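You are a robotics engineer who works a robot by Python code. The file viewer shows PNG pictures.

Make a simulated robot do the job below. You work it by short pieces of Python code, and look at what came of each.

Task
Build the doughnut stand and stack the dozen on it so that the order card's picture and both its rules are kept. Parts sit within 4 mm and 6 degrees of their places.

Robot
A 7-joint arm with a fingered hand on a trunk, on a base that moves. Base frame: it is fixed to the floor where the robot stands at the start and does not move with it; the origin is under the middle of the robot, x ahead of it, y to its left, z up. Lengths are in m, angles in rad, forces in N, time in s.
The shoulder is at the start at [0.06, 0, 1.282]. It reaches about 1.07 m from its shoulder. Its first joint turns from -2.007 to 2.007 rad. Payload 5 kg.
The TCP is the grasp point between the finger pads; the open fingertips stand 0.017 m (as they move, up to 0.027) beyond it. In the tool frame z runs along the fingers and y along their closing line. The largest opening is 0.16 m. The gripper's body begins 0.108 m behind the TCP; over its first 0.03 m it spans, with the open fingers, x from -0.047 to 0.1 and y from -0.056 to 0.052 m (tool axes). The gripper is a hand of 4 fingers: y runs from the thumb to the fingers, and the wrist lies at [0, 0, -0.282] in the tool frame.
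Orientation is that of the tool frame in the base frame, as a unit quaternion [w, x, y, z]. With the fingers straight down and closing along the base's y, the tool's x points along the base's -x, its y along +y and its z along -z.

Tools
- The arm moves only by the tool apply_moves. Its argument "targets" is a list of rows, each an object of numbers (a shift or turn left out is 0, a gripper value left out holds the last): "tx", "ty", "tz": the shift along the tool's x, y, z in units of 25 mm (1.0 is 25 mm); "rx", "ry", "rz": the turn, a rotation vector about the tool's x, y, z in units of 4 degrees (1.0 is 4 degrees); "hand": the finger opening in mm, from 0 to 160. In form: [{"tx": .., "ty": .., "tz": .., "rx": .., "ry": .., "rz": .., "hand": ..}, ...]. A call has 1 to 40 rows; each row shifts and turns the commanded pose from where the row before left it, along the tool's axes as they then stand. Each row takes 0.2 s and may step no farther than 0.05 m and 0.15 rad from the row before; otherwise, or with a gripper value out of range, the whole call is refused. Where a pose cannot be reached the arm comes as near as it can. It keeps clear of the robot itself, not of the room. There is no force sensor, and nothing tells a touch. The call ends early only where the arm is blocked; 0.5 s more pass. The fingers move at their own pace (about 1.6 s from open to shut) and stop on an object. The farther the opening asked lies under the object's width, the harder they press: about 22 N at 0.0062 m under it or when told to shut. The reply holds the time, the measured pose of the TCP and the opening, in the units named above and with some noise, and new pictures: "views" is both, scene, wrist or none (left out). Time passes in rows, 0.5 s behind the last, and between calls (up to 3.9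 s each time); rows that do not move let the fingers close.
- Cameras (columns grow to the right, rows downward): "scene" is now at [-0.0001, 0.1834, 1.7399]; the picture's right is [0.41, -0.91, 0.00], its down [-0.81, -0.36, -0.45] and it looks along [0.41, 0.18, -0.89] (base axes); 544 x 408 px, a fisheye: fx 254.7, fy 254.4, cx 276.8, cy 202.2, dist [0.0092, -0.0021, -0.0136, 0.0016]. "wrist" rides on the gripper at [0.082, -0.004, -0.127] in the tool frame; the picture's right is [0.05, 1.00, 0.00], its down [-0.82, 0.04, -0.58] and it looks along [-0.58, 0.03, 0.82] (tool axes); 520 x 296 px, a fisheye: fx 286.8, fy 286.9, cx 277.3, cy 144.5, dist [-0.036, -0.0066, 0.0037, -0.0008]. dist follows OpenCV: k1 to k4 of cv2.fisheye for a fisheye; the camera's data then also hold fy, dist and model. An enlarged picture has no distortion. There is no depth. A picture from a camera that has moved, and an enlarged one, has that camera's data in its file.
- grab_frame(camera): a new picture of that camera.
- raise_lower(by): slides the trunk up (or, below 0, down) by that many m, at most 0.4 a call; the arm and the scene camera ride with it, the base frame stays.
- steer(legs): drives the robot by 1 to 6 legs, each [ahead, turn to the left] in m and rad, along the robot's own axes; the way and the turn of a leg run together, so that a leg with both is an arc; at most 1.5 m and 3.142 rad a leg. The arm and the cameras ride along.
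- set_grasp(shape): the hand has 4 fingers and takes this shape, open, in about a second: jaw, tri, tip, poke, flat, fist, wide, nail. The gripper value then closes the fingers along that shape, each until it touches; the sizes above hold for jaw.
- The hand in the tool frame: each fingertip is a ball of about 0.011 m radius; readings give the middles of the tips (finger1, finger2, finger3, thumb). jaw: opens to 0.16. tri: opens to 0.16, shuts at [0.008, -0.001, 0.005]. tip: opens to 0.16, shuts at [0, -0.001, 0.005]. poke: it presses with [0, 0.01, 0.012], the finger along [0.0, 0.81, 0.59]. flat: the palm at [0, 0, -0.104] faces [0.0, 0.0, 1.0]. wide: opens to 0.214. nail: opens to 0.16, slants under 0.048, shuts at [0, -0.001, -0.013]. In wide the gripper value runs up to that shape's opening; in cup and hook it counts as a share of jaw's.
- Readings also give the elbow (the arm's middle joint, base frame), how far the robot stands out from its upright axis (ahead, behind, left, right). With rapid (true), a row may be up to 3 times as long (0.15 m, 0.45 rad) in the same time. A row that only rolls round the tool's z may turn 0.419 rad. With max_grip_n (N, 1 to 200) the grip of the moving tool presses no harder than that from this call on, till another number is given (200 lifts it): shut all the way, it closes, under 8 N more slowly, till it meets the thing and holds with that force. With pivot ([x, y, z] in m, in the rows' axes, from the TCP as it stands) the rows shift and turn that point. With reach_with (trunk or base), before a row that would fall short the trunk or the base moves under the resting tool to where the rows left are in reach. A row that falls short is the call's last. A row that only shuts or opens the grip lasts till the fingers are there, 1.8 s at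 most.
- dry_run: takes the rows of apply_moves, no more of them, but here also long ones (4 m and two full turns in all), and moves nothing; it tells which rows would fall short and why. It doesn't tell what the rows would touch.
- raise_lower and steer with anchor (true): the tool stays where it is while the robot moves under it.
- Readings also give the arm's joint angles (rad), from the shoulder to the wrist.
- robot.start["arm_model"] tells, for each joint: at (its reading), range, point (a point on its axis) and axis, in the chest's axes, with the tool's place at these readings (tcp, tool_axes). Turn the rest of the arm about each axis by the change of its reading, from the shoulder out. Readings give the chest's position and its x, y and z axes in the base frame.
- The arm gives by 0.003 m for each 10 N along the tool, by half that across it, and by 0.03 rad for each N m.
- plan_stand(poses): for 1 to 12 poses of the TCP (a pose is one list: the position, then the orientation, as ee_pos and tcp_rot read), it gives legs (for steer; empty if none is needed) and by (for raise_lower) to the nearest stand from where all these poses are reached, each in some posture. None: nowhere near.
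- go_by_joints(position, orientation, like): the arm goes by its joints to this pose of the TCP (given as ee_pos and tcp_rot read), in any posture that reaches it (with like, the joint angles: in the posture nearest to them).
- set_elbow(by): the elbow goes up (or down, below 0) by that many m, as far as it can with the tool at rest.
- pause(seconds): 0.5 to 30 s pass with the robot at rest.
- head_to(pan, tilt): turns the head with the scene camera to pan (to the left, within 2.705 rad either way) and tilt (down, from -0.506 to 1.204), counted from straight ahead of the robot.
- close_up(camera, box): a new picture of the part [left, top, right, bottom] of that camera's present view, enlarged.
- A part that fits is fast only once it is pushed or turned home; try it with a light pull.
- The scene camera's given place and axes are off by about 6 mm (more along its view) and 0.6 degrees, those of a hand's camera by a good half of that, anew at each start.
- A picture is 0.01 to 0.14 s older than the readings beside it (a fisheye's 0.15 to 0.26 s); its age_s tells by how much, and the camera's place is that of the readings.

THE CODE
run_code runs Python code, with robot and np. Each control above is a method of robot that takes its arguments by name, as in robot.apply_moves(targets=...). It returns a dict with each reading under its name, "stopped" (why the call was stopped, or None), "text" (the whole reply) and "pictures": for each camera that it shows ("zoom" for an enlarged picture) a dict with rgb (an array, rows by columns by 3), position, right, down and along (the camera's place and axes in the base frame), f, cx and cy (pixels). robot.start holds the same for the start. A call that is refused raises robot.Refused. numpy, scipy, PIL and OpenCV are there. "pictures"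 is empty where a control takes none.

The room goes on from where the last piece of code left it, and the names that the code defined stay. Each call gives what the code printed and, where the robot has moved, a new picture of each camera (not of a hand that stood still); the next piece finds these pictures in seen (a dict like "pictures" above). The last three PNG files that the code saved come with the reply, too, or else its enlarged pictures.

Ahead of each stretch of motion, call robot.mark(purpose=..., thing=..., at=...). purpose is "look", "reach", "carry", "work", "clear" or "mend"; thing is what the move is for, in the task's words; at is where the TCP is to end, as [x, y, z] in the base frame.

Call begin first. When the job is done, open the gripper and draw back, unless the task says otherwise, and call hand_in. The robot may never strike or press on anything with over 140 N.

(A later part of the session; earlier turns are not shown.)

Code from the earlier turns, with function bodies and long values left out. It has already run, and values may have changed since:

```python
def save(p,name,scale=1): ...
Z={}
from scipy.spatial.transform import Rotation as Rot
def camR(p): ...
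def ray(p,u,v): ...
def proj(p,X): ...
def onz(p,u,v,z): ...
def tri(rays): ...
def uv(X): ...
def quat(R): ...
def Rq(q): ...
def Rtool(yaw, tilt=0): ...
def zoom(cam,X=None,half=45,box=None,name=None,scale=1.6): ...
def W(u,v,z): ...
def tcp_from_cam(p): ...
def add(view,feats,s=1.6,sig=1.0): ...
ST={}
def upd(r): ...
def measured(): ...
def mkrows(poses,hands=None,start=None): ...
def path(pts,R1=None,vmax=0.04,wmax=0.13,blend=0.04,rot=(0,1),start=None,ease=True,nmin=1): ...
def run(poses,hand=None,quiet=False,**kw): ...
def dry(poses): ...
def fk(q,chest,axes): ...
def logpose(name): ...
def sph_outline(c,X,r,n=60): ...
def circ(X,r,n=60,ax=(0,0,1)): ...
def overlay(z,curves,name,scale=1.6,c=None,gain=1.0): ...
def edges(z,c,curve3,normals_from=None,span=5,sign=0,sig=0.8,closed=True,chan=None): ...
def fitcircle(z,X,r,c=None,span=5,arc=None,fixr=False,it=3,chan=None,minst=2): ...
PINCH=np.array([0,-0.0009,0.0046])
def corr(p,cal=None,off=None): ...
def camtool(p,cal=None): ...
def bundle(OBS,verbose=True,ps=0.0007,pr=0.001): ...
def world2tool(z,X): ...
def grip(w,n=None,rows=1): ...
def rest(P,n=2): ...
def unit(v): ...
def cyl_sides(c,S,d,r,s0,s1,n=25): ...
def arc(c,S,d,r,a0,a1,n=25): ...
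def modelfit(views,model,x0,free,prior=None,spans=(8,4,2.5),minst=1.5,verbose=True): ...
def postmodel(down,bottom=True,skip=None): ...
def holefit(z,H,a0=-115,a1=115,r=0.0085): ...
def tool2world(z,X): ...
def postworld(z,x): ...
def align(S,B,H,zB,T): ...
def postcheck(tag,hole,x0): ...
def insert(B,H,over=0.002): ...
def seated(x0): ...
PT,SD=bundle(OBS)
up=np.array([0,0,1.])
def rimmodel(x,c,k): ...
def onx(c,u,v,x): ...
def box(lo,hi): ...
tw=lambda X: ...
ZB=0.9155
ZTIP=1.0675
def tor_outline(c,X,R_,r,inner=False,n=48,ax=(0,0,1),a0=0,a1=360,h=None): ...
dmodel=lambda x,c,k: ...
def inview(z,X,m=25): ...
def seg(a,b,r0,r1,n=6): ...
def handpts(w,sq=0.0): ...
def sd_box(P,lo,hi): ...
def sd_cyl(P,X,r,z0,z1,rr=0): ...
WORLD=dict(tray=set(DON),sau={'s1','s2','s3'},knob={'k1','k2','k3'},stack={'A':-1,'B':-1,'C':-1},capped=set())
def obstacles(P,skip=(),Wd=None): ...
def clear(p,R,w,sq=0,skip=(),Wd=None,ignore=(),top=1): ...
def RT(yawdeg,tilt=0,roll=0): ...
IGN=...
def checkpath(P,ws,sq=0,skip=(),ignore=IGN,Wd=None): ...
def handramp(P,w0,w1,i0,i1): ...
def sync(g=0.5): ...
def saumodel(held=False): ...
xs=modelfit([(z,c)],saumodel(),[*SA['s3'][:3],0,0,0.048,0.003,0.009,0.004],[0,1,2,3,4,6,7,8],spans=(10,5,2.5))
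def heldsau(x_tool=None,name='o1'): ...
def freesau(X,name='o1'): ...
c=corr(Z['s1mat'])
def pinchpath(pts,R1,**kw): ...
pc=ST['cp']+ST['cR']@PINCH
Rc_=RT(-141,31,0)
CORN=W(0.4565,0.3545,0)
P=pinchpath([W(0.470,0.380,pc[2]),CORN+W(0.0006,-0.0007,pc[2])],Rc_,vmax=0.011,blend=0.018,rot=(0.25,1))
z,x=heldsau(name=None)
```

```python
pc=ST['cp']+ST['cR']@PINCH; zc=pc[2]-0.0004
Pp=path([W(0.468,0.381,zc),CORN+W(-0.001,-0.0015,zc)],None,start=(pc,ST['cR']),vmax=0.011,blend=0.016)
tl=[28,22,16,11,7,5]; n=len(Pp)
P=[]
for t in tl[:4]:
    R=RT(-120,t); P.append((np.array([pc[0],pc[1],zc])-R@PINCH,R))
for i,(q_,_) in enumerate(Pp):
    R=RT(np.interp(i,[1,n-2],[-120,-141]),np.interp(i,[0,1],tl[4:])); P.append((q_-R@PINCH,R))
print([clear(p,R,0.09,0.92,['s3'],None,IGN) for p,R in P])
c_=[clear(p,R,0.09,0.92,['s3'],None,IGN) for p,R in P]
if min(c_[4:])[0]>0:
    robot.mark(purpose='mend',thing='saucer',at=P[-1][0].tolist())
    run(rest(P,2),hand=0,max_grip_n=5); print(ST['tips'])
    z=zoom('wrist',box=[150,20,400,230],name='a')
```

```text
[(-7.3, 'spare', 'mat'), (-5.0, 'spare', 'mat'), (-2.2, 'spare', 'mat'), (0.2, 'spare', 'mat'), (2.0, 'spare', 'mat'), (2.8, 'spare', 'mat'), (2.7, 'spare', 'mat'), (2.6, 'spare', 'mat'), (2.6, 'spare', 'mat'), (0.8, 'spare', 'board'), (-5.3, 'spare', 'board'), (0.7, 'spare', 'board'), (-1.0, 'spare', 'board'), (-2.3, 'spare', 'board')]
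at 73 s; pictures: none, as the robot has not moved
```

```python
for uc,vc in [(0.456,0.354),(0.452,0.354),(0.452,0.351),(0.449,0.352)]:
    for tilt in (0,5,9):
        print(uc,vc,tilt,[(yaw,clear(W(uc,vc,zc)-RT(yaw,tilt)@PINCH,RT(yaw,tilt),0.09,0.95,['s3'],None,IGN+[('spare','mat')])[0],clear(W(uc,vc,zc)-RT(yaw,tilt)@PINCH,RT(yaw,tilt),0.107,0,['s3'],None,IGN+[('spare','mat')])[0]) for yaw in (-100,-110,-120,-130,-140,-150)])
    print('  regrip',[(yaw,clear(W(uc,vc,0.9004)-RT(yaw,31,-3.5)@PINCH,RT(yaw,31,-3.5),0.094,0.95,['s3','table']),clear(W(uc,vc,0.9004)-RT(yaw,31,-3.5)@PINCH,RT(yaw,31,-3.5),0.107,0,['s3','table'])) for yaw in (-135,-138,-141)])
```

```text
0.456 0.354 0 [(-100, 15.6, 23.8), (-110, 5.3, 5.3), (-120, -4.5, -1.8), (-130, -8.0, -1.8), (-140, -1.2, -1.2), (-150, -1.8, -1.8)]
0.456 0.354 5 [(-100, 12.9, 26.2), (-110, 8.2, 8.2), (-120, -4.2, 0.7), (-130, -8.2, 0.7), (-140, -0.1, -0.1), (-150, -4.5, -4.5)]
0.456 0.354 9 [(-100, 10.8, 27.7), (-110, 10.5, 10.6), (-120, -3.8, 2.6), (-130, -8.4, 2.6), (-140, -0.6, -0.6), (-150, -6.8, -6.8)]
  regrip [(-135, (-1.7, 'spare', 'board'), (5.5, 'finger', 'mat')), (-138, (1.4, 'spare', 'board'), (7.4, 'finger', 'mat')), (-141, (2.2, 'spare', 'board'), (2.2, 'spare', 'board'))]
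0.452 0.354 0 [(-100, 15.6, 23.6), (-110, 5.2, 5.2), (-120, -4.6, -1.8), (-130, -4.0, -1.8), (-140, 0.9, 0.9), (-150, -1.8, -1.8)]
0.452 0.354 5 [(-100, 12.9, 26.1), (-110, 8.1, 8.1), (-120, -4.3, 0.7), (-130, -4.2, 0.7), (-140, -0.2, -0.2), (-150, -4.5, -4.5)]
0.452 0.354 9 [(-100, 10.8, 27.7), (-110, 10.4, 10.5), (-120, -3.9, 2.6), (-130, -4.4, 2.6), (-140, -0.8, -0.8), (-150, -6.8, -6.8)]
  regrip [(-135, (1.0, 'spare', 'board'), (5.5, 'finger', 'mat')), (-138, (3.6, 'finger', 'mat'), (7.4, 'finger', 'mat')), (-141, (2.1, 'spare', 'board'), (2.1, 'spare', 'board'))]
0.452 0.351 0 [(-100, 15.6, 20.8), (-110, 2.8, 2.8), (-120, -7.6, -1.8), (-130, -4.0, -1.8), (-140, -0.8, -0.8), (-150, -3.9, -1.8)]
0.452 0.351 5 [(-100, 12.9, 23.3), (-110, 5.8, 5.8), (-120, -7.3, 0.7), (-130, -4.3, 0.7), (-140, -2.4, -2.4), (-150, -4.5, -4.5)]
0.452 0.351 9 [(-100, 10.8, 25.4), (-110, 7.4, 8.3), (-120, -6.9, 2.6), (-130, -4.5, 2.6), (-140, -3.4, -3.4), (-150, -6.8, -6.8)]
  regrip [(-135, (0.9, 'spare', 'board'), (7.9, 'finger', 'mat')), (-138, (4.6, 'spare', 'board'), (5.0, 'spare', 'board')), (-141, (-0.9, 'spare', 'board'), (-0.9, 'spare', 'board'))]
0.449 0.352 0 [(-100, 15.6, 21.6), (-110, 3.5, 3.5), (-120, -6.7, -1.8), (-130, -1.8, -1.8), (-140, -0.3, -0.3), (-150, -3.0, -1.8)]
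0.449 0.352 5 [(-100, 12.9, 24.1), (-110, 6.5, 6.5), (-120, -6.4, 0.7), (-130, -1.2, 0.7), (-140, -1.8, -1.8), (-150, -4.5, -4.5)]
0.449 0.352 9 [(-100, 10.8, 26.3), (-110, 8.3, 8.9), (-120, -6.0, 2.6), (-130, -1.5, 2.6), (-140, -2.6, -2.6), (-150, -6.8, -6.8)]
  regrip [(-135, (3.3, 'spare', 'board'), (7.1, 'finger', 'mat')), (-138, (5.1, 'finger', 'mat'), (5.9, 'spare', 'board')), (-141, (0.1, 'spare', 'board'), (0.1, 'spare', 'board'))]
at 73 s; pictures: none, as the robot has not moved
```

```python
Pp=path([W(0.450,0.383,zc),W(0.451,0.3555,zc)],None,start=(pc,ST['cR']),vmax=0.011,blend=0.014)
n=len(Pp); P=[]
for t in tl[:4]:
    R=RT(-120,t); P.append((np.array([pc[0],pc[1],zc])-R@PINCH,R))
for i,(q_,_) in enumerate(Pp):
    R=RT(np.interp(i,[2,n-4],[-120,-138]),np.interp(i,[0,1],tl[4:])); P.append((q_-R@PINCH,R))
c_=[clear(p,R,0.09,0.92,['s3'],None,IGN) for p,R in P]; print(c_)
if min(c_[4:])[0]>1:
    robot.mark(purpose='mend',thing='saucer',at=P[-1][0].tolist())
    run(rest(P,2),hand=0,max_grip_n=5); print(ST['tips'])
    z=zoom('wrist',box=[150,20,400,230],name='a')
```

```text
[(-7.3, 'spare', 'mat'), (-5.0, 'spare', 'mat'), (-2.2, 'spare', 'mat'), (0.2, 'spare', 'mat'), (2.1, 'spare', 'mat'), (2.8, 'spare', 'mat'), (2.8, 'spare', 'mat'), (2.7, 'spare', 'mat'), (2.6, 'spare', 'mat'), (2.6, 'spare', 'mat'), (1.1, 'spare', 'board'), (1.4, 'spare', 'board'), (1.3, 'spare', 'board'), (1.2, 'spare', 'board'), (1.2, 'spare', 'board')]
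t 75.3 rows 17 tcp uvz [0.4649 0.3824 0.9116] err mm [13.  27.3  2. ] read mm [13.5 26.3  0.9] rot err deg [-0.37  0.09 -5.9 ] w 0.0873 q [-0.063, 0.585, -0.108, 2.56, -0.11, 0.066, 0.759]
[[ 0.0307  0.0996  0.0019]
 [-0.0005  0.0526  0.0055]
 [-0.0301  0.1018  0.0008]
 [ 0.0005 -0.0582  0.0045]]
at 75 s; pictures: scene, wrist, a.png
```

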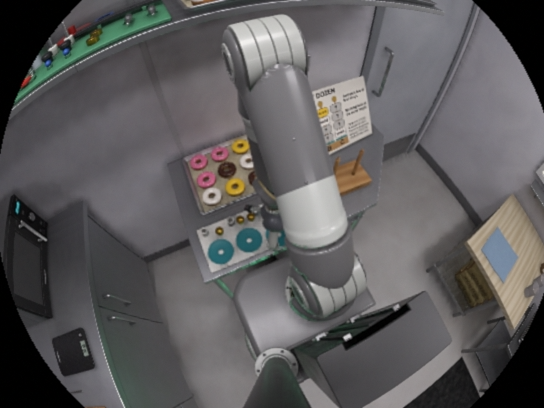

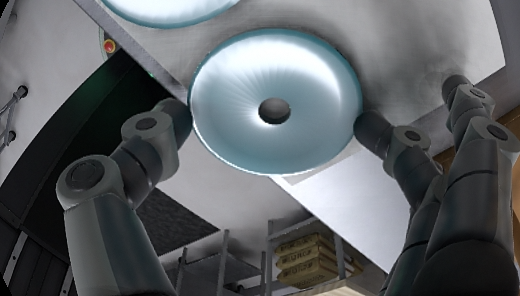

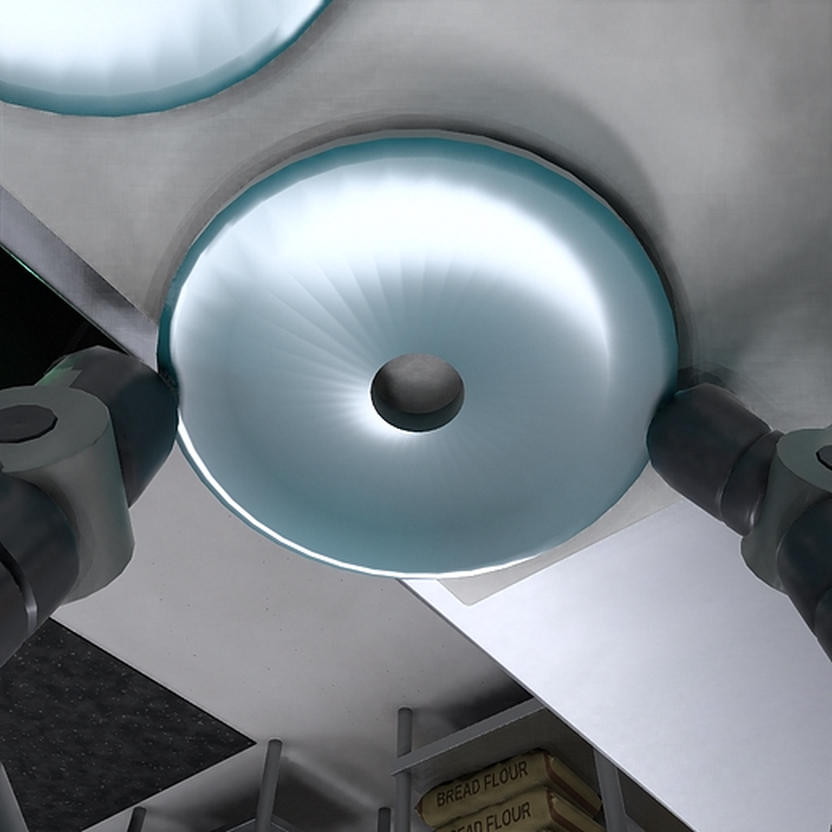

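```python
print(ST['r']['text'])
z=zoom('wrist',box=[150,20,400,230]); c=corr(z)
x=modelfit([(z,c)],saumodel(True),[*(tool2world(z,PINCH)-[0,0,0.005]),0,0,0.048,*xs[6:]],[0,1,2,3,4],spans=(14,7,3,2))
print(uv(x[:3]),np.degrees(x[3:5]),'rel',uv(x[:3]-tool2world(z,PINCH)))
for i,(p,R) in enumerate(P): print(i,uv(p),np.degrees(Rot.from_matrix(R.T@ST['mR']).magnitude()).round(2))
print(uv(ST['mp']),uv(ST['p']))
```

```text
time_s: 75.3
ee_pos: [0.3334, 0.5009, 0.9105]
tcp_rot: [0.022, 0.843, 0.536, -0.037]
grip_width: 0.0873
shape: tip
fingertips: [[0.0307, 0.0996, 0.0019], [-0.0005, 0.0526, 0.0055], [-0.0301, 0.1018, 0.0008], [0.0005, -0.0582, 0.0045]]
joint angles: [-0.063, 0.585, -0.108, 2.56, -0.11, 0.066, 0.759]
elbow: [0.3006, 0.5359, 1.5845]
out of reach, approached as far as the arm can: row 11 (row 11: joint 4 at its end (1 is at the shoulder); short by 0.008 m and 0.035 rad)
joints allow a turn about the tool's z of: [3.84, -4.887]
trunk travel left (down, up): [-0.891, 0.099]
robot x, y, heading: [0.0088, 0.441, 0.274]
stands out: [0.441, 0.302, 0.345, 0.345]
chest position: [0.0079, 0.4431, 1.2832]
chest axes: [[0.9623, 0.2721, -0.0002], [-0.2721, 0.9623, 0.0], [0.0002, 0.0001, 1.0]]
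head pan, tilt: [-0.421, 1.031]
n 124 median px 0.78 sd [0.07 0.08 0.18 2.59 3.4 ]
[0.4652 0.3832 0.8995] [ 0.1493 -1.6653] rel [ 0.0013  0.0005 -0.0075]
0 [0.5171 0.3828 0.9091] 26.05
1 [0.5169 0.3825 0.9093] 20.93
2 [0.5167 0.3821 0.9095] 16.41
3 [0.5165 0.3817 0.9096] 13.55
4 [0.5144 0.3815 0.91  ] 12.28
5 [0.5086 0.3815 0.91  ] 12.09
6 [0.4991 0.3817 0.9099] 12.09
7 [0.4885 0.3819 0.9099] 8.49
8 [0.478  0.3821 0.9098] 4.89
9 [0.4674 0.3823 0.9097] 1.3
10 [0.457  0.3808 0.9097] 2.32
11 [0.4516 0.3723 0.9096] 5.91
12 [0.4516 0.3628 0.9096] 5.91
13 [0.4518 0.357  0.9096] 5.91
14 [0.4519 0.3551 0.9096] 5.91
[0.4649 0.3824 0.9116] [0.4654 0.3814 0.9105]
at 75 s; pictures: 155_zoom.png
```

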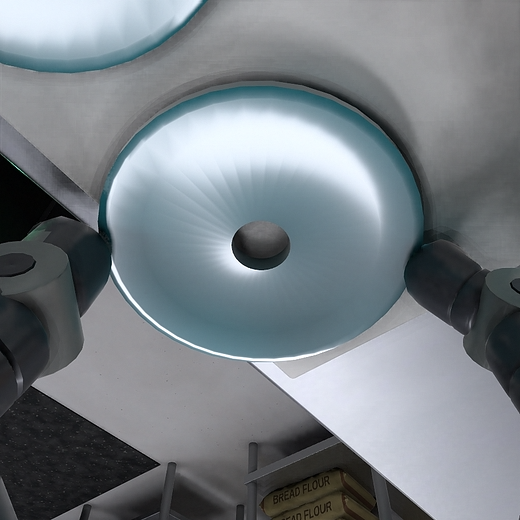

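```python
import re,ast
def cmdpose_check():
    t=robot.dry_run(targets=[dict(tx=0)])['text']; F=np.array(ast.literal_eval(re.search(r'\(base frame\): (\[\[.*\]\])',t).group(1)))
    return t,F
t,F=cmdpose_check(); print(t)
print('if reached pose',(F-(ST['p']+ST['tips']@ST['mR'].T)).mean(0),'if row 11',(F-(P[10][0]+ST['tips']@P[10][1].T)).mean(0))
ST['cp']=0.5*(ST['mp']+ST['p']); ST['cR']=ST['mR'].copy()
pc=ST['cp']+ST['cR']@PINCH; print(uv(pc))
zc2=pc[2]-0.0006
P=pinchpath([W(0.455,0.374,zc2),W(0.453,0.3555,zc2)],RT(-137,10),vmax=0.008,blend=0.008,rot=(0,0.5))
print([clear(p,R,0.09,0.92,['s3'],None,IGN) for p,R in P]); dry(P)
```

```text
every row is in reach
fingertips at the last pose, as now bent (base frame): [[0.436, 0.486, 0.904], [0.38, 0.478, 0.903], [0.412, 0.431, 0.91], [0.28, 0.526, 0.905]]
if reached pose [-0.0007  0.0002 -0.0017] if row 11 [ 0.0081  0.005  -0.001 ]
[0.4642 0.3822 0.9065]
[(2.8, 'spare', 'board'), (1.9, 'spare', 'mat'), (2.3, 'spare', 'mat'), (3.9, 'spare', 'board'), (3.9, 'spare', 'board'), (3.9, 'spare', 'board')]
every row is in reach
fingertips at the last pose, as now bent (base frame): [[0.431, 0.448, 0.901], [0.375, 0.445, 0.903], [0.403, 0.396, 0.913], [0.279, 0.501, 0.905]]
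at 75 s; pictures: scene, wrist
```

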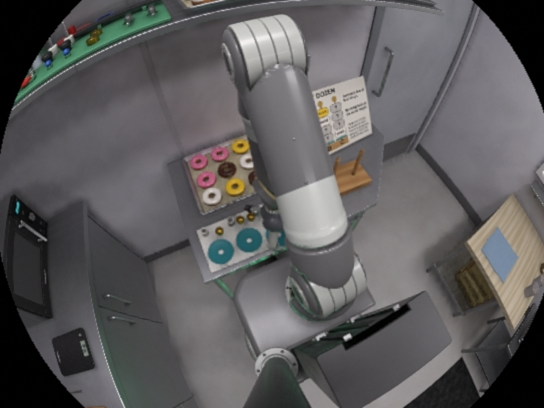

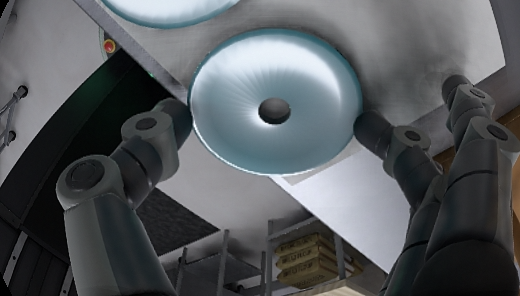

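```python
ST['cp'][2]=0.9094; ST['cp'][:2]+=[-0.0007,0]
pc=ST['cp']+ST['cR']@PINCH
P=pinchpath([W(0.455,0.374,pc[2]),W(0.453,0.355,pc[2])],RT(-137,10),vmax=0.008,blend=0.008,rot=(0,0.5))
robot.mark(purpose='mend',thing='saucer',at=P[-1][0].tolist())
r=run(rest(P,2)); print(ST['tips'], 'reach' in r['text'])
z=zoom('wrist',box=[150,20,400,230]); c=corr(z)
x=modelfit([(z,c)],saumodel(True),[*(tool2world(z,PINCH)-[0,0,0.005]),0,0,0.048,*xs[6:]],[0,1,2],spans=(14,7,3,2))
print(uv(x[:3]),np.degrees(x[3:5]),'rel',uv(x[:3]-tool2world(z,PINCH)))
matc=np.array([W(0.436,0.66,0.8915),W(0.436,0.324,0.8915),W(0.614,0.324,0.8915)])
overlay(z,saumodel(True)(x,c,0)+[np.linspace(matc[0],matc[1],60)[35:],np.linspace(matc[1],matc[2],30)[:20]],'o1',scale=1.8)
```

```text
t 76.9 rows 8 tcp uvz [0.4545 0.3567 0.9107] err mm [0.3 1.9 1.4] read mm [-0.2  1.   0.9] rot err deg [ 0.26 -0.07  0.13] w 0.087 q [-0.122, 0.611, -0.204, 2.529, -0.106, 0.159, 0.775]
[[ 0.0307  0.0996  0.0019]
 [-0.0002  0.0518  0.0062]
 [-0.0301  0.1018  0.0008]
 [ 0.0005 -0.0582  0.0045]] False
n 124 median px 0.69 sd [0.06 0.07 0.11]
[0.4505 0.3555 0.8948] [0. 0.] rel [-0.0028 -0.0014 -0.0114]
at 77 s; pictures: scene, wrist, o1.png
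```

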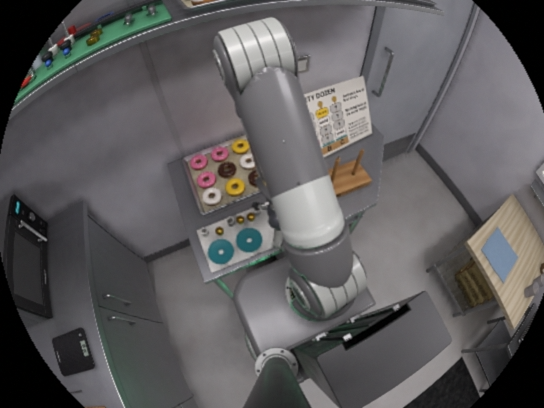

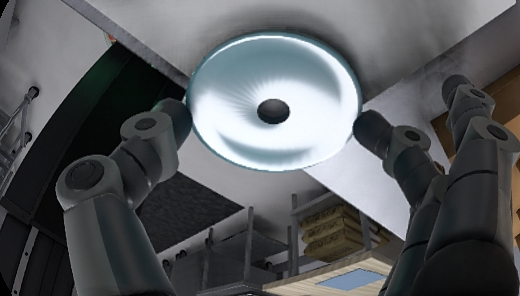

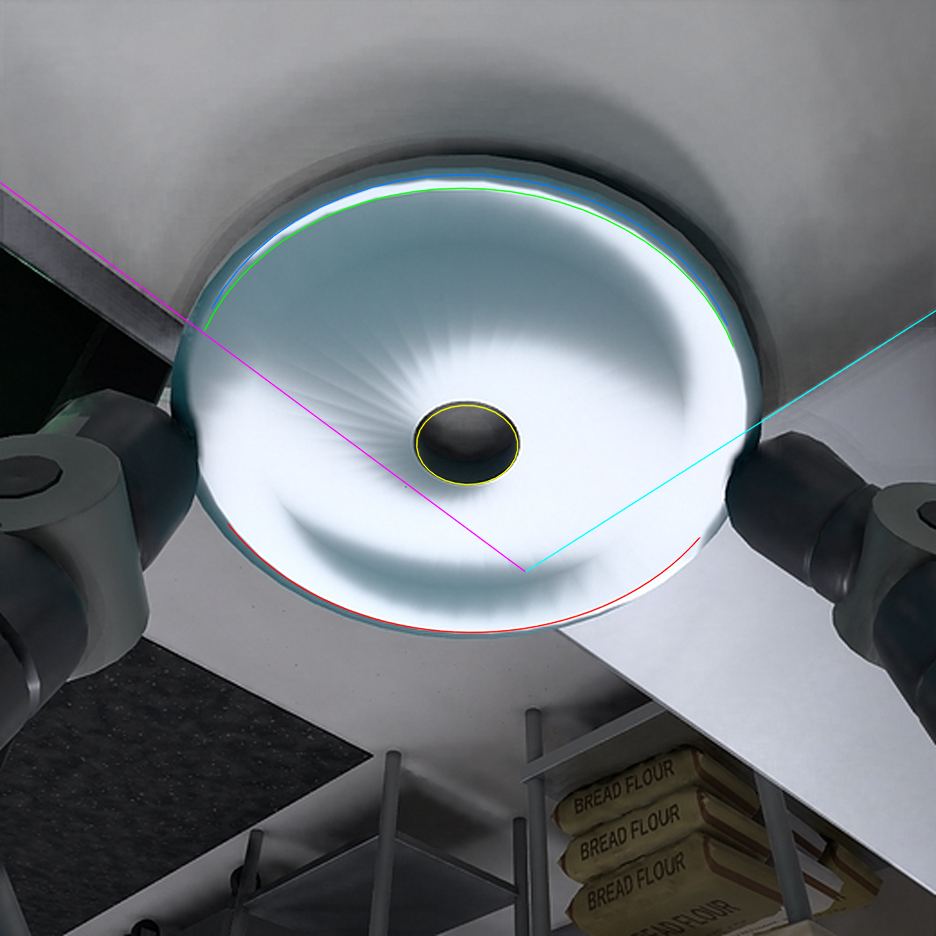

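```python
Xs=onz(c,467.5/1.8,442.5/1.8,0.898); PW=tool2world(z,PINCH); print(uv(Xs),uv(PW))
pc=ST['cp']+ST['cR']@PINCH
tg=Xs.copy(); tg[:2]+=((pc-PW)*0.5)[:2]; tg[2]=0.9005
R1=RT(-138,31)
P0=[(ST['cp'].copy(),ST['cR'])]
P=pinchpath([tg],R1,vmax=0.003,wmax=0.1)
print([clear(p,R,0.108,0,['s3']) for p,R in P], clear(*P[-1],0.094,0.95,['s3'],top=3)); dry(P)
robot.mark(purpose='mend',thing='saucer',at=P[-1][0].tolist())
P=P0+rest(P,3)
run(P,hand=108); print(ST['tips'])
z,x,d=freesau([*Xs[:2],0.901])
```

```text
[0.4546 0.3592 0.898 ] [0.4533 0.3569 0.9062]
[(3.3, 'spare', 'board'), (4.4, 'spare', 'board'), (5.0, 'finger', 'mat'), (3.9, 'finger', 'mat'), (3.5, 'finger', 'mat')] [(-4.8, 'spare', 'table'), (-0.6, 'finger', 'mat'), (2.6, 'spare', 'board')]
every row is in reach
fingertips at the last pose, as now bent (base frame): [[0.431, 0.447, 0.887], [0.375, 0.448, 0.899], [0.406, 0.402, 0.919], [0.281, 0.505, 0.901]]
t 79.9 rows 9 tcp uvz [0.4574 0.3597 0.9053] err mm [0.6 0.5 0.9] read mm [-0.3  0.8 -0.7] rot err deg [ 0.14 -0.07 -0.16] w 0.1069 q [-0.478, 0.815, -0.367, 2.288, -0.211, 0.62, 0.867]
[[ 0.03    0.1254 -0.0146]
 [-0.0001  0.0657  0.0061]
 [-0.0297  0.1246 -0.0144]
 [-0.0002 -0.0661  0.0036]]
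n 134 median px 0.1 sd [0.06 0.09 0.06 0.78 0.88]
saucer [0.454  0.3581 0.9019] tilt [0.0619 0.0753] rel pinch [-0.001  -0.0007  0.0005] tool [-0.0013 -0.001   0.0048]
at 80 s; pictures: scene, wrist, o1.png
```

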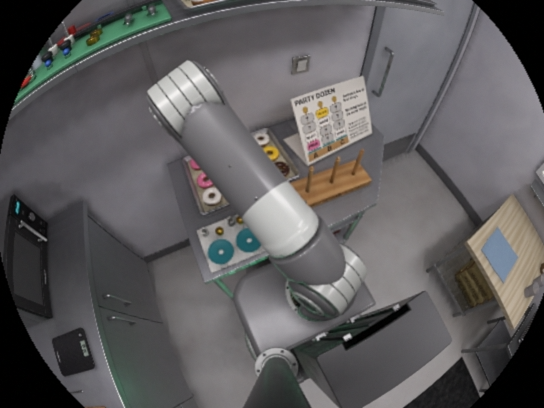

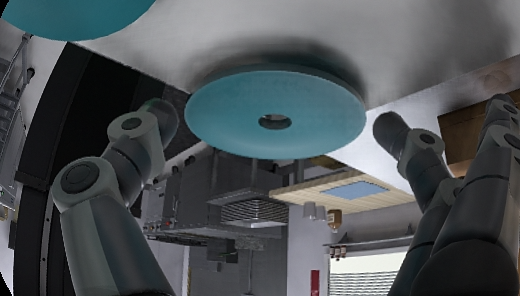

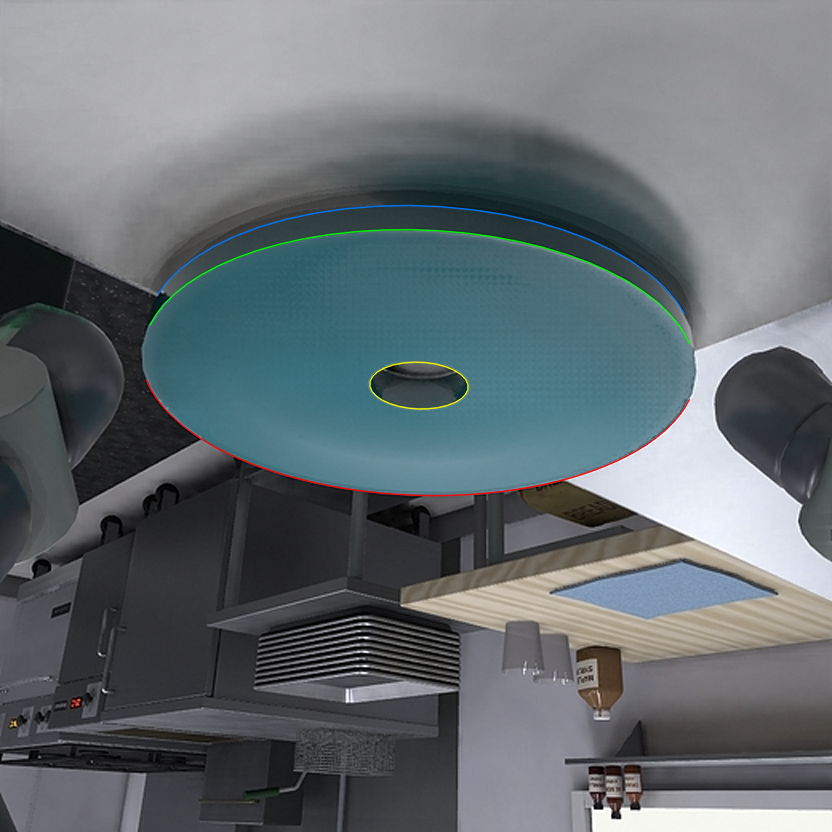

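```python
p=ST['cp']+np.array([d[0],d[1],0])+0.002*ST['cR'][:,1]
run([(p,ST['cR'])]*4,hand=[None,0,None,None],max_grip_n=8); print(ST['tips'])
SAUT=np.array([0,-0.001,0.004])
z,x=heldsau()
```

```text
t 81.8 rows 4 tcp uvz [0.4584 0.356  0.9054] err mm [ 1.2 -1.   0.9] read mm [ 0.8 -0.6 -0.3] rot err deg [ 0.18 -0.13 -0.07] w 0.0861 q [-0.473, 0.815, -0.37, 2.288, -0.215, 0.618, 0.864]
[[ 0.0303  0.1116 -0.0042]
 [-0.0003  0.0505  0.0057]
 [-0.0307  0.1123 -0.0053]
 [-0.0002 -0.0607  0.0034]]
n 124 median px 0.13 sd [0.08 0.13 0.09 0.92 1.07]
saucer [0.4549 0.3574 0.9015] tilt deg (u,v) [0.1031 0.179 ] rel pinch [-0.0012  0.0023  0.0001] tool [ 0.0005 -0.0034  0.0042]
at 82 s; pictures: scene, wrist, o1.png
```

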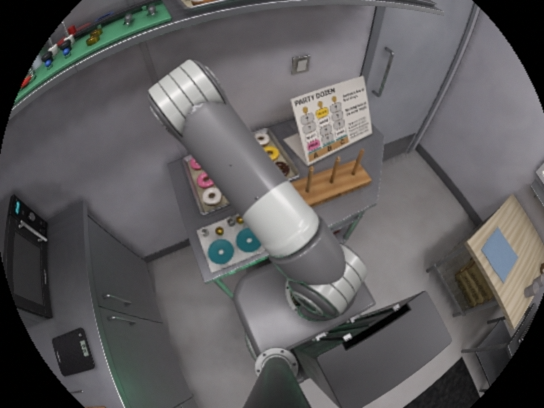

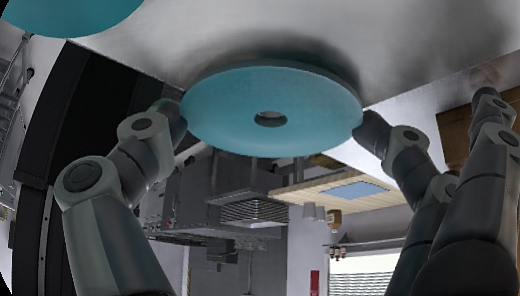

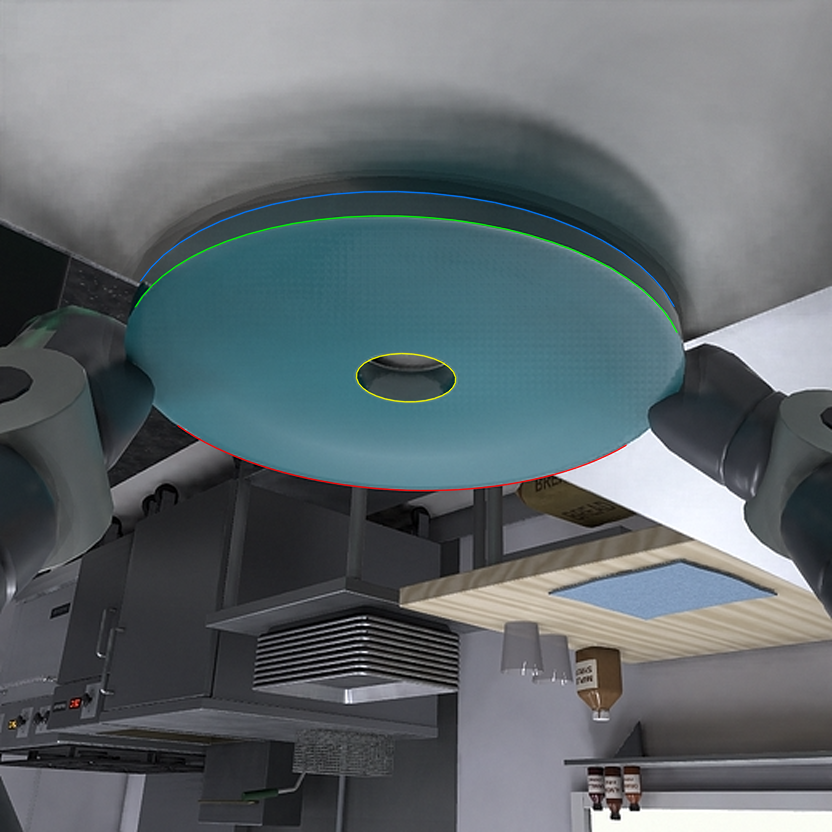

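```python
robot.mark(purpose='carry',thing='saucer',at=[*PT['C'][:2],0.93])
SAUT=world2tool(z,x[:3]); p0=ST['cp'].copy()
run([(p0+[0,0,dz],ST['cR']) for dz in (0.003,0.009,0.016,0.022,0.024,0.024)]); print(ST['tips'])
z,x=heldsau()
```

```text
t 83.1 rows 6 tcp uvz [0.4581 0.3582 0.9289] err mm [0.9 1.2 0.4] read mm [ 0.3  1.  -0.1] rot err deg [ 0.2   0.04 -0.09] w 0.0861 q [-0.494, 0.745, -0.394, 2.313, -0.241, 0.67, 0.845]
[[ 0.03    0.0963  0.0043]
 [-0.0003  0.0505  0.0057]
 [-0.0303  0.0982  0.0028]
 [-0.0002 -0.0607  0.0034]]
n 124 median px 0.1 sd [0.08 0.13 0.09 0.91 1.08]
saucer [0.4546 0.3595 0.9249] tilt deg (u,v) [0.2429 0.3402] rel pinch [-0.0011  0.0023 -0.0001] tool [ 0.0006 -0.0033  0.0043]
at 83 s; pictures: scene, wrist, o1.png
```

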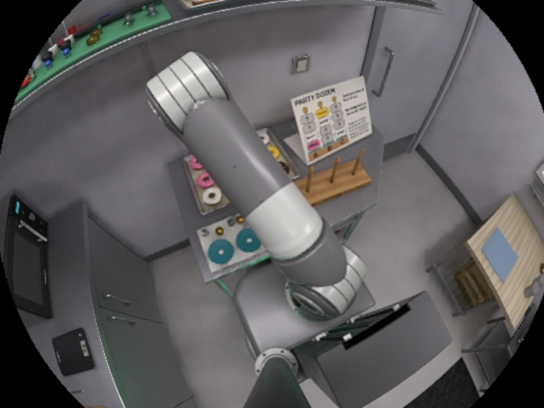

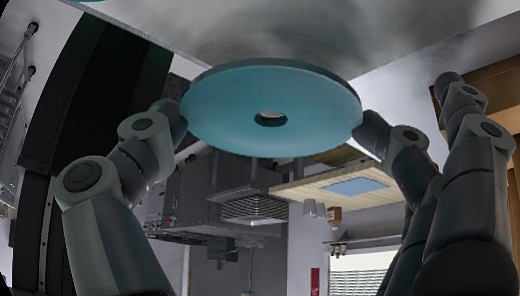

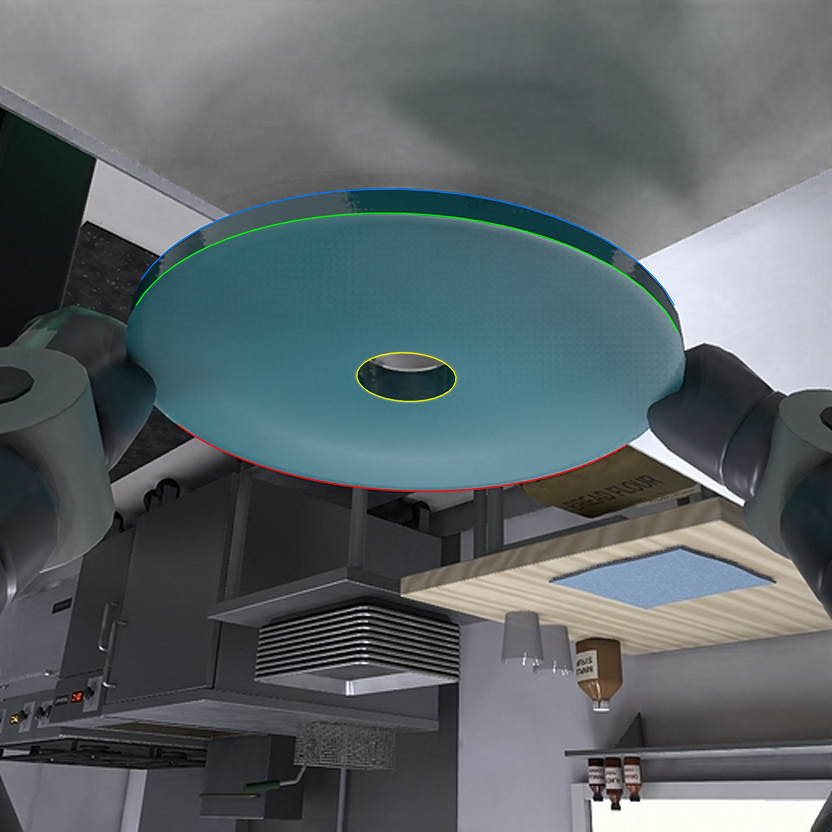

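```python
SAUT=world2tool(z,x[:3]); WORLD['sau'].discard('s3')
def scenetips(name='o1',hs='ABC',z=None):
    z=z or zoom('scene',X=PT['B']+[0,0,0.08]); c=corr(z); out={}
    for h in hs:
        def m(x,c,k):
            S=np.array([x[0],x[1],ZTIP-0.012]); d=unit(np.array([x[2],x[3],ZB])-S)
            return cyl_sides(c,S,d,0.008,0.003,0.135,25)+[arc(c,S-d*0.0115,d,0.0042,110,250,10),arc(c,S+d*0.14,d,0.0085,-70,70,10)]
        x=modelfit([(z,c)],m,[*PT[h][:2],*PT[h][:2]],[0,1,2,3],spans=(6,3,2),verbose=False); out[h]=(x,m(x,c,0))
        print(h,'top-map mm',(1000*uv(np.array([x[0],x[1],0])-PT[h])[:2]).round(1),'foot-map mm',(1000*uv(np.array([x[2],x[3],0])-PT[h])[:2]).round(1))
    if name: overlay(z,sum([v[1] for v in out.values()],[]),name,scale=1.8)
    return {h:v[0] for h,v in out.items()}
TIP=scenetips(z=Z['s14board'])
def heldclear(p,R,Xt,r=0.048,h=0.009,skip=()):
    C=p+R@Xt; P_=np.vstack([circ(C-[0,0,dz],rr,24) for dz in (0,h) for rr in (r,r*0.66,r*0.4)])
    o=obstacles(P_,skip); k=min(o,key=lambda k:o[k].min()); return round(float(o[k].min())*1000,1),k
Rpl=RT(-140,31)
def objpath(pts,R1,Xt,**kw):
    P=path(pts,R1,start=(ST['cp']+ST['cR']@Xt,ST['cR']),**kw); return [(p-R@Xt,R) for p,R in P]
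top=np.array([*PT['C'][:2],0])
P=objpath([W(0.462,0.31,1.10),W(0.49,0.10,1.125),top+[0,0,1.12],top+[0,0,1.085]],Rpl,SAUT,vmax=0.036,blend=[0.09,0.08,0.025])
print(len(P),[(clear(p,R,0.09,1.15)[0],heldclear(p,R,SAUT)[0]) for p,R in P]); dry(P)
```

```text
A top-map mm [0.1 1.1] foot-map mm [0.7 0.8]
B top-map mm [0.4 1.4] foot-map mm [0.8 0.9]
C top-map mm [0.5 0.8] foot-map mm [0.5 0.9]
20 [(10.5, 26.9), (16.3, 37.2), (21.1, 54.5), (37.2, 73.0), (32.1, 95.1), (23.2, 108.1), (7.0, 92.7), (14.0, 78.3), (26.6, 66.4), (42.7, 60.7), (23.7, 64.9), (29.4, 60.4), (51.9, 51.6), (37.7, 48.6), (42.9, 47.0), (46.2, 44.6), (54.5, 39.2), (47.3, 26.8), (42.0, 18.6), (40.7, 16.5)]
every row is in reach
fingertips at the last pose, as now bent (base frame): [[0.648, 0.123, 1.069], [0.595, 0.125, 1.083], [0.622, 0.08, 1.101], [0.502, 0.187, 1.085]]
at 83 s; pictures: scene, wrist, o1.png
```

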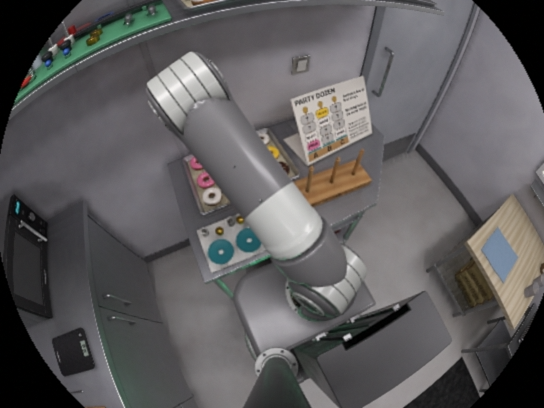

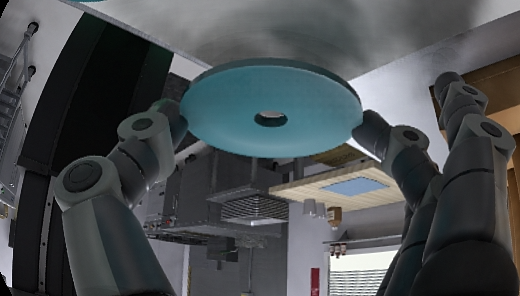

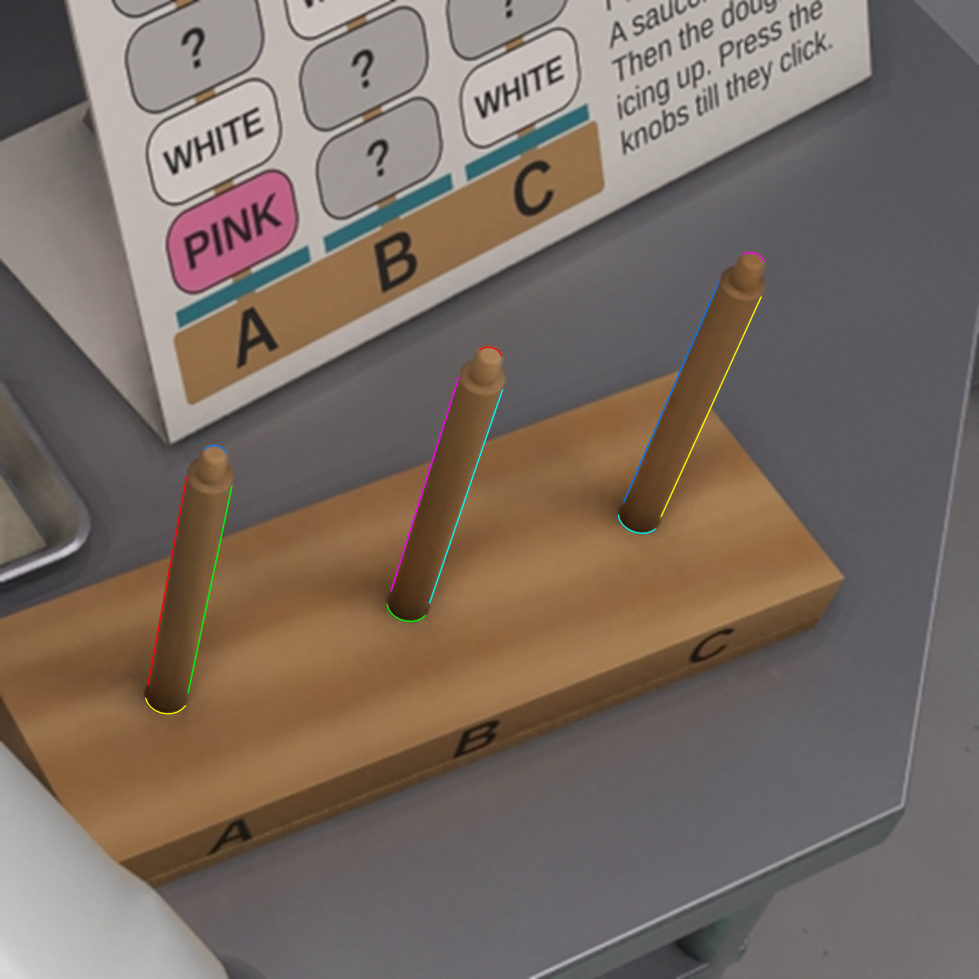

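```python
sync()
P=objpath([W(0.456,0.345,1.12),W(0.50,0.10,1.135),top+[0,0,1.125],top+[0,0,1.10]],Rpl,SAUT,vmax=0.036,blend=[0.08,0.08,0.02])
print(len(P),min([clear(p,R,0.09,1.15) for p,R in P[2:]]),min([heldclear(p,R,SAUT) for p,R in P]))
run(rest(P,3)); sync(); logpose('w20')
z,x=heldsau()
Z['w20p']=zoom('wrist',box=[215,0,335,120],name='a',scale=1.8)
```

```text
22 (24.5, 'spare', 'board') (26.6, 'mat')
t 88.2 rows 25 tcp uvz [ 0.5765 -0.0139  1.1046] err mm [ 1.8 -0.6  0.6] read mm [ 0.8 -0.7 -1. ] rot err deg [ 0.21 -0.34 -0.08] w 0.0861 q [0.141, 0.754, -0.63, 1.602, -0.464, 1.189, -0.049]
n 124 median px 0.1 sd [0.08 0.12 0.09 0.98 1.06]
saucer [ 0.5732 -0.0124  1.1004] tilt deg (u,v) [1.0579 1.0512] rel pinch [-0.0009  0.0024 -0.0002] tool [ 0.0008 -0.0033  0.0043]
at 88 s; pictures: scene, wrist, o1.png, a.png
```

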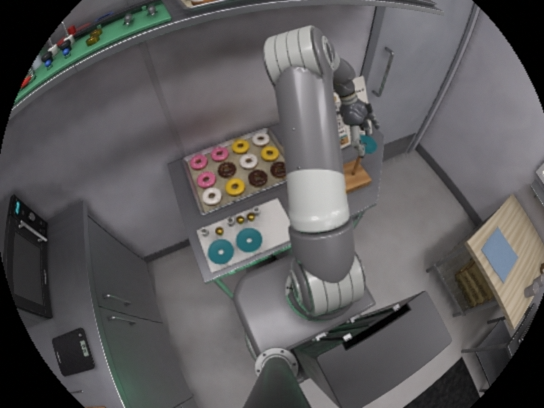

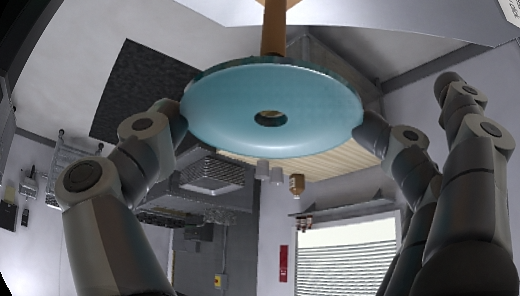

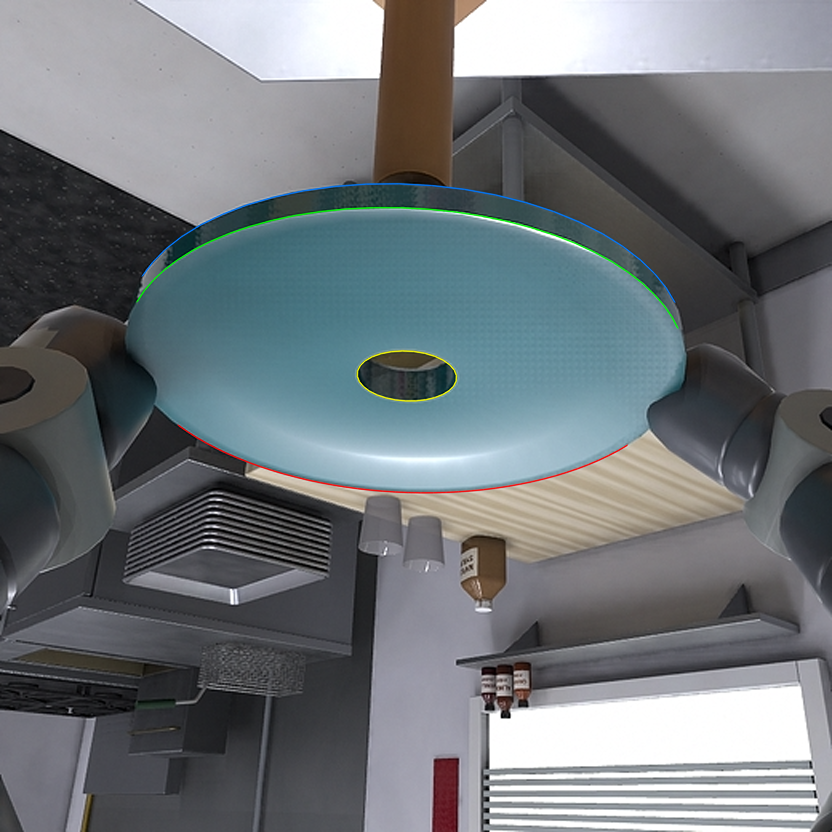

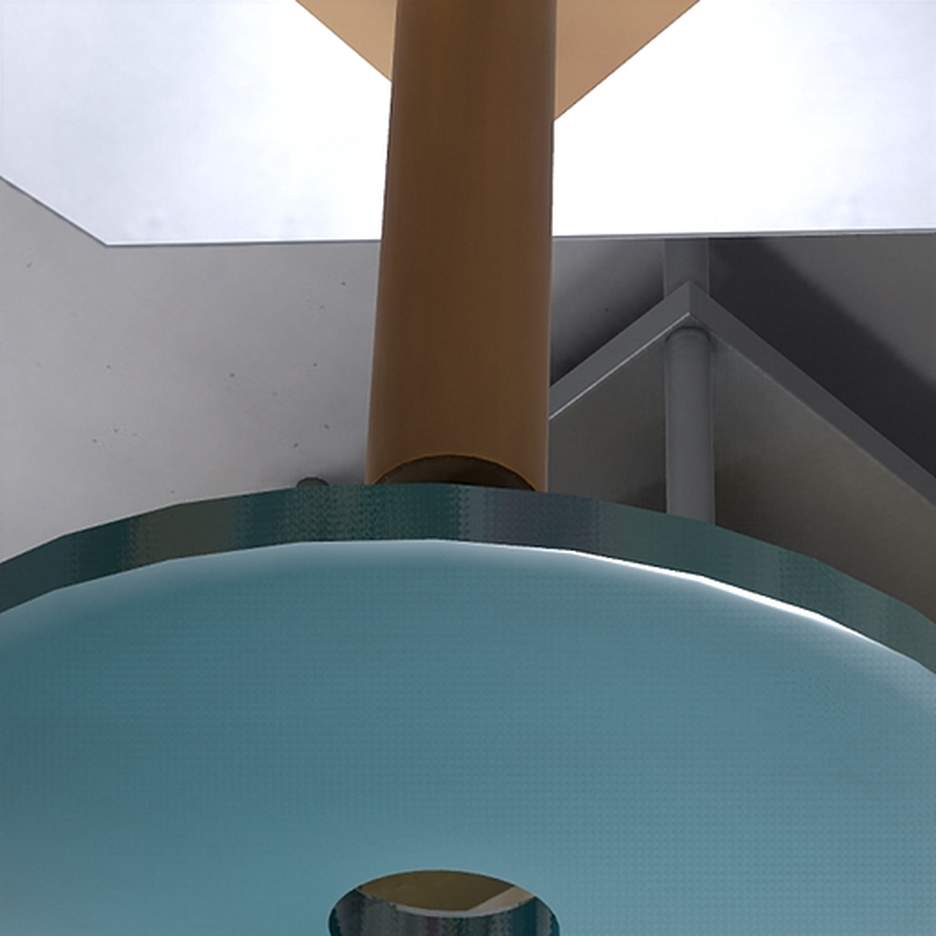

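```python
dn=np.array([0,0,-1.])
def shaftfit(z,h,s0,s1,shoulder=False,name='o2'):
    c=corr(z)
    def m(x,c,k):
        cu=cyl_sides(c,x[:3],dn,0.008,s0,s1,40)
        if shoulder: cu.append(arc(c,x[:3],up,0.0076,-45,45,14))
        return cu
    x=modelfit([(z,c)],m,[*PT[h][:2],ZTIP-0.012],[0,1,2] if shoulder else [0,1],spans=(14,6,2.5))
    if name: overlay(z,m(x,c,0),name,scale=1.6)
    return x
xp=shaftfit(Z['w20p'],'C',0.002,0.075,True); print('post',uv(xp),'post-saucer mm',1000*uv(xp-x[:3]))
zs=zoom('scene',X=PT['C']+[0,0,0.15],half=40,name='b')
```

```text
n 80 median px 0.1 sd [0.12 0.18 0.2 ]
post [ 0.5714 -0.0132  1.0556] post-saucer mm [ -1.747   -0.7591 -44.8506]
at 88 s; pictures: o2.png, b.png
```

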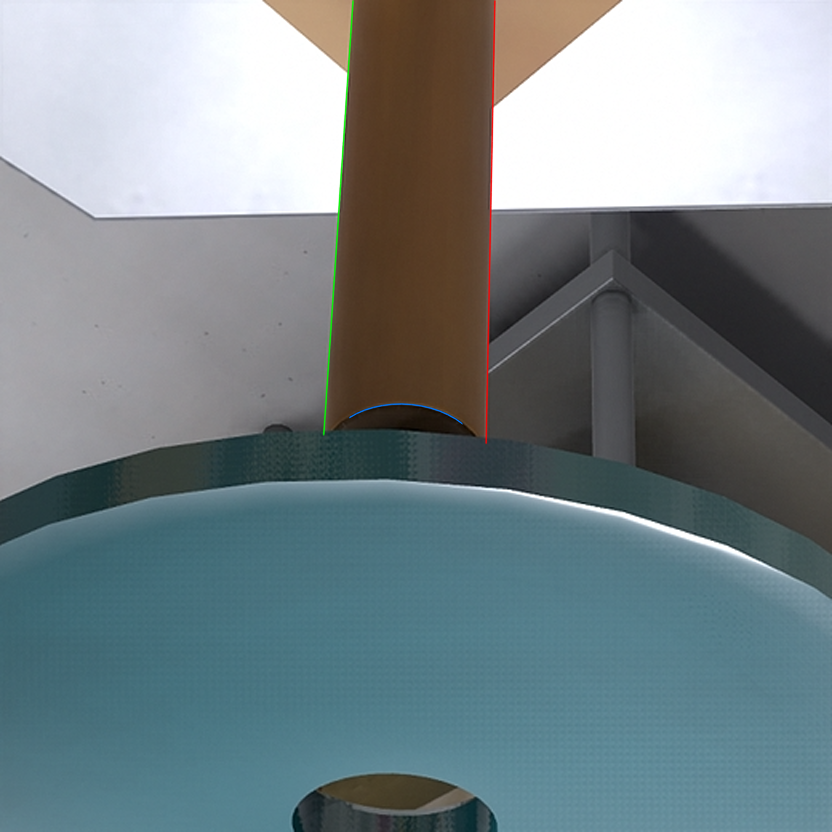

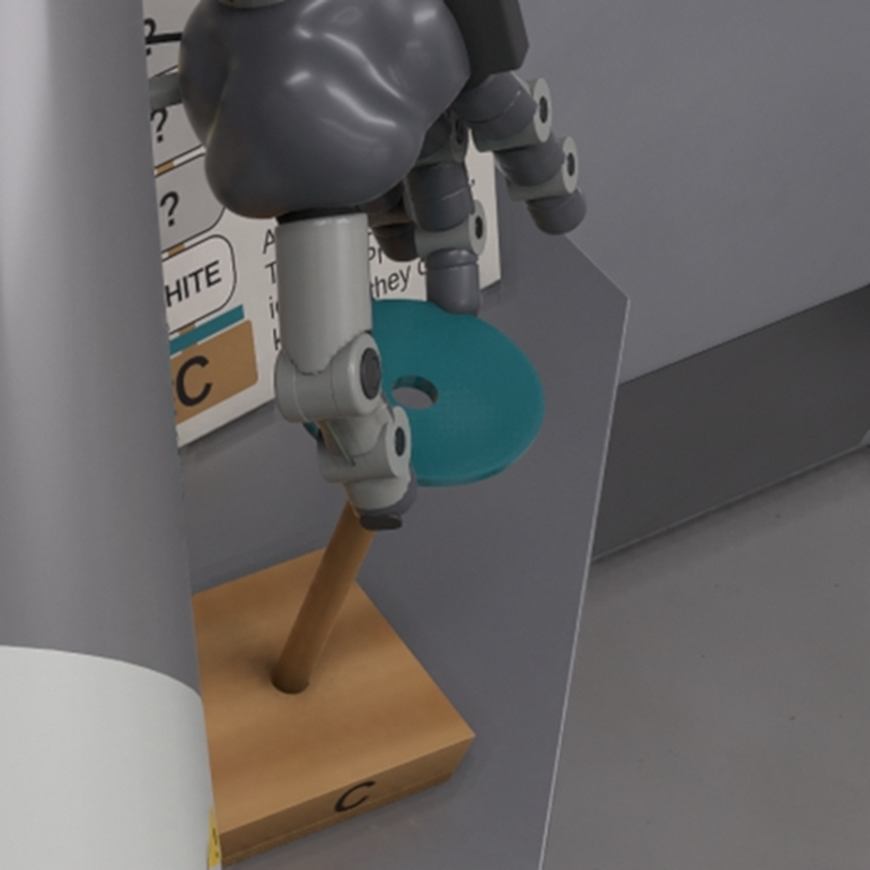

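```python
zs=zoom('scene',X=ST['cp']+ST['cR']@[0,0,-0.09],half=42)
p,R=ST['mp'],ST['mR']; tw=lambda X:(R@np.atleast_2d(X).T).T+p
Cw=tw(SAUT)[0]
overlay(zs,[tw(box([-.047,-.056,-.138],[.05,.052,-.108])),np.array([Cw,Cw+[0,0,0.143]]),Cw+[0,0,0.143],Cw+[0,0,0.131]],'o1',scale=2,gain=1.4)
Z['s20']=zs
```

```text
at 88 s; pictures: o1.png
```

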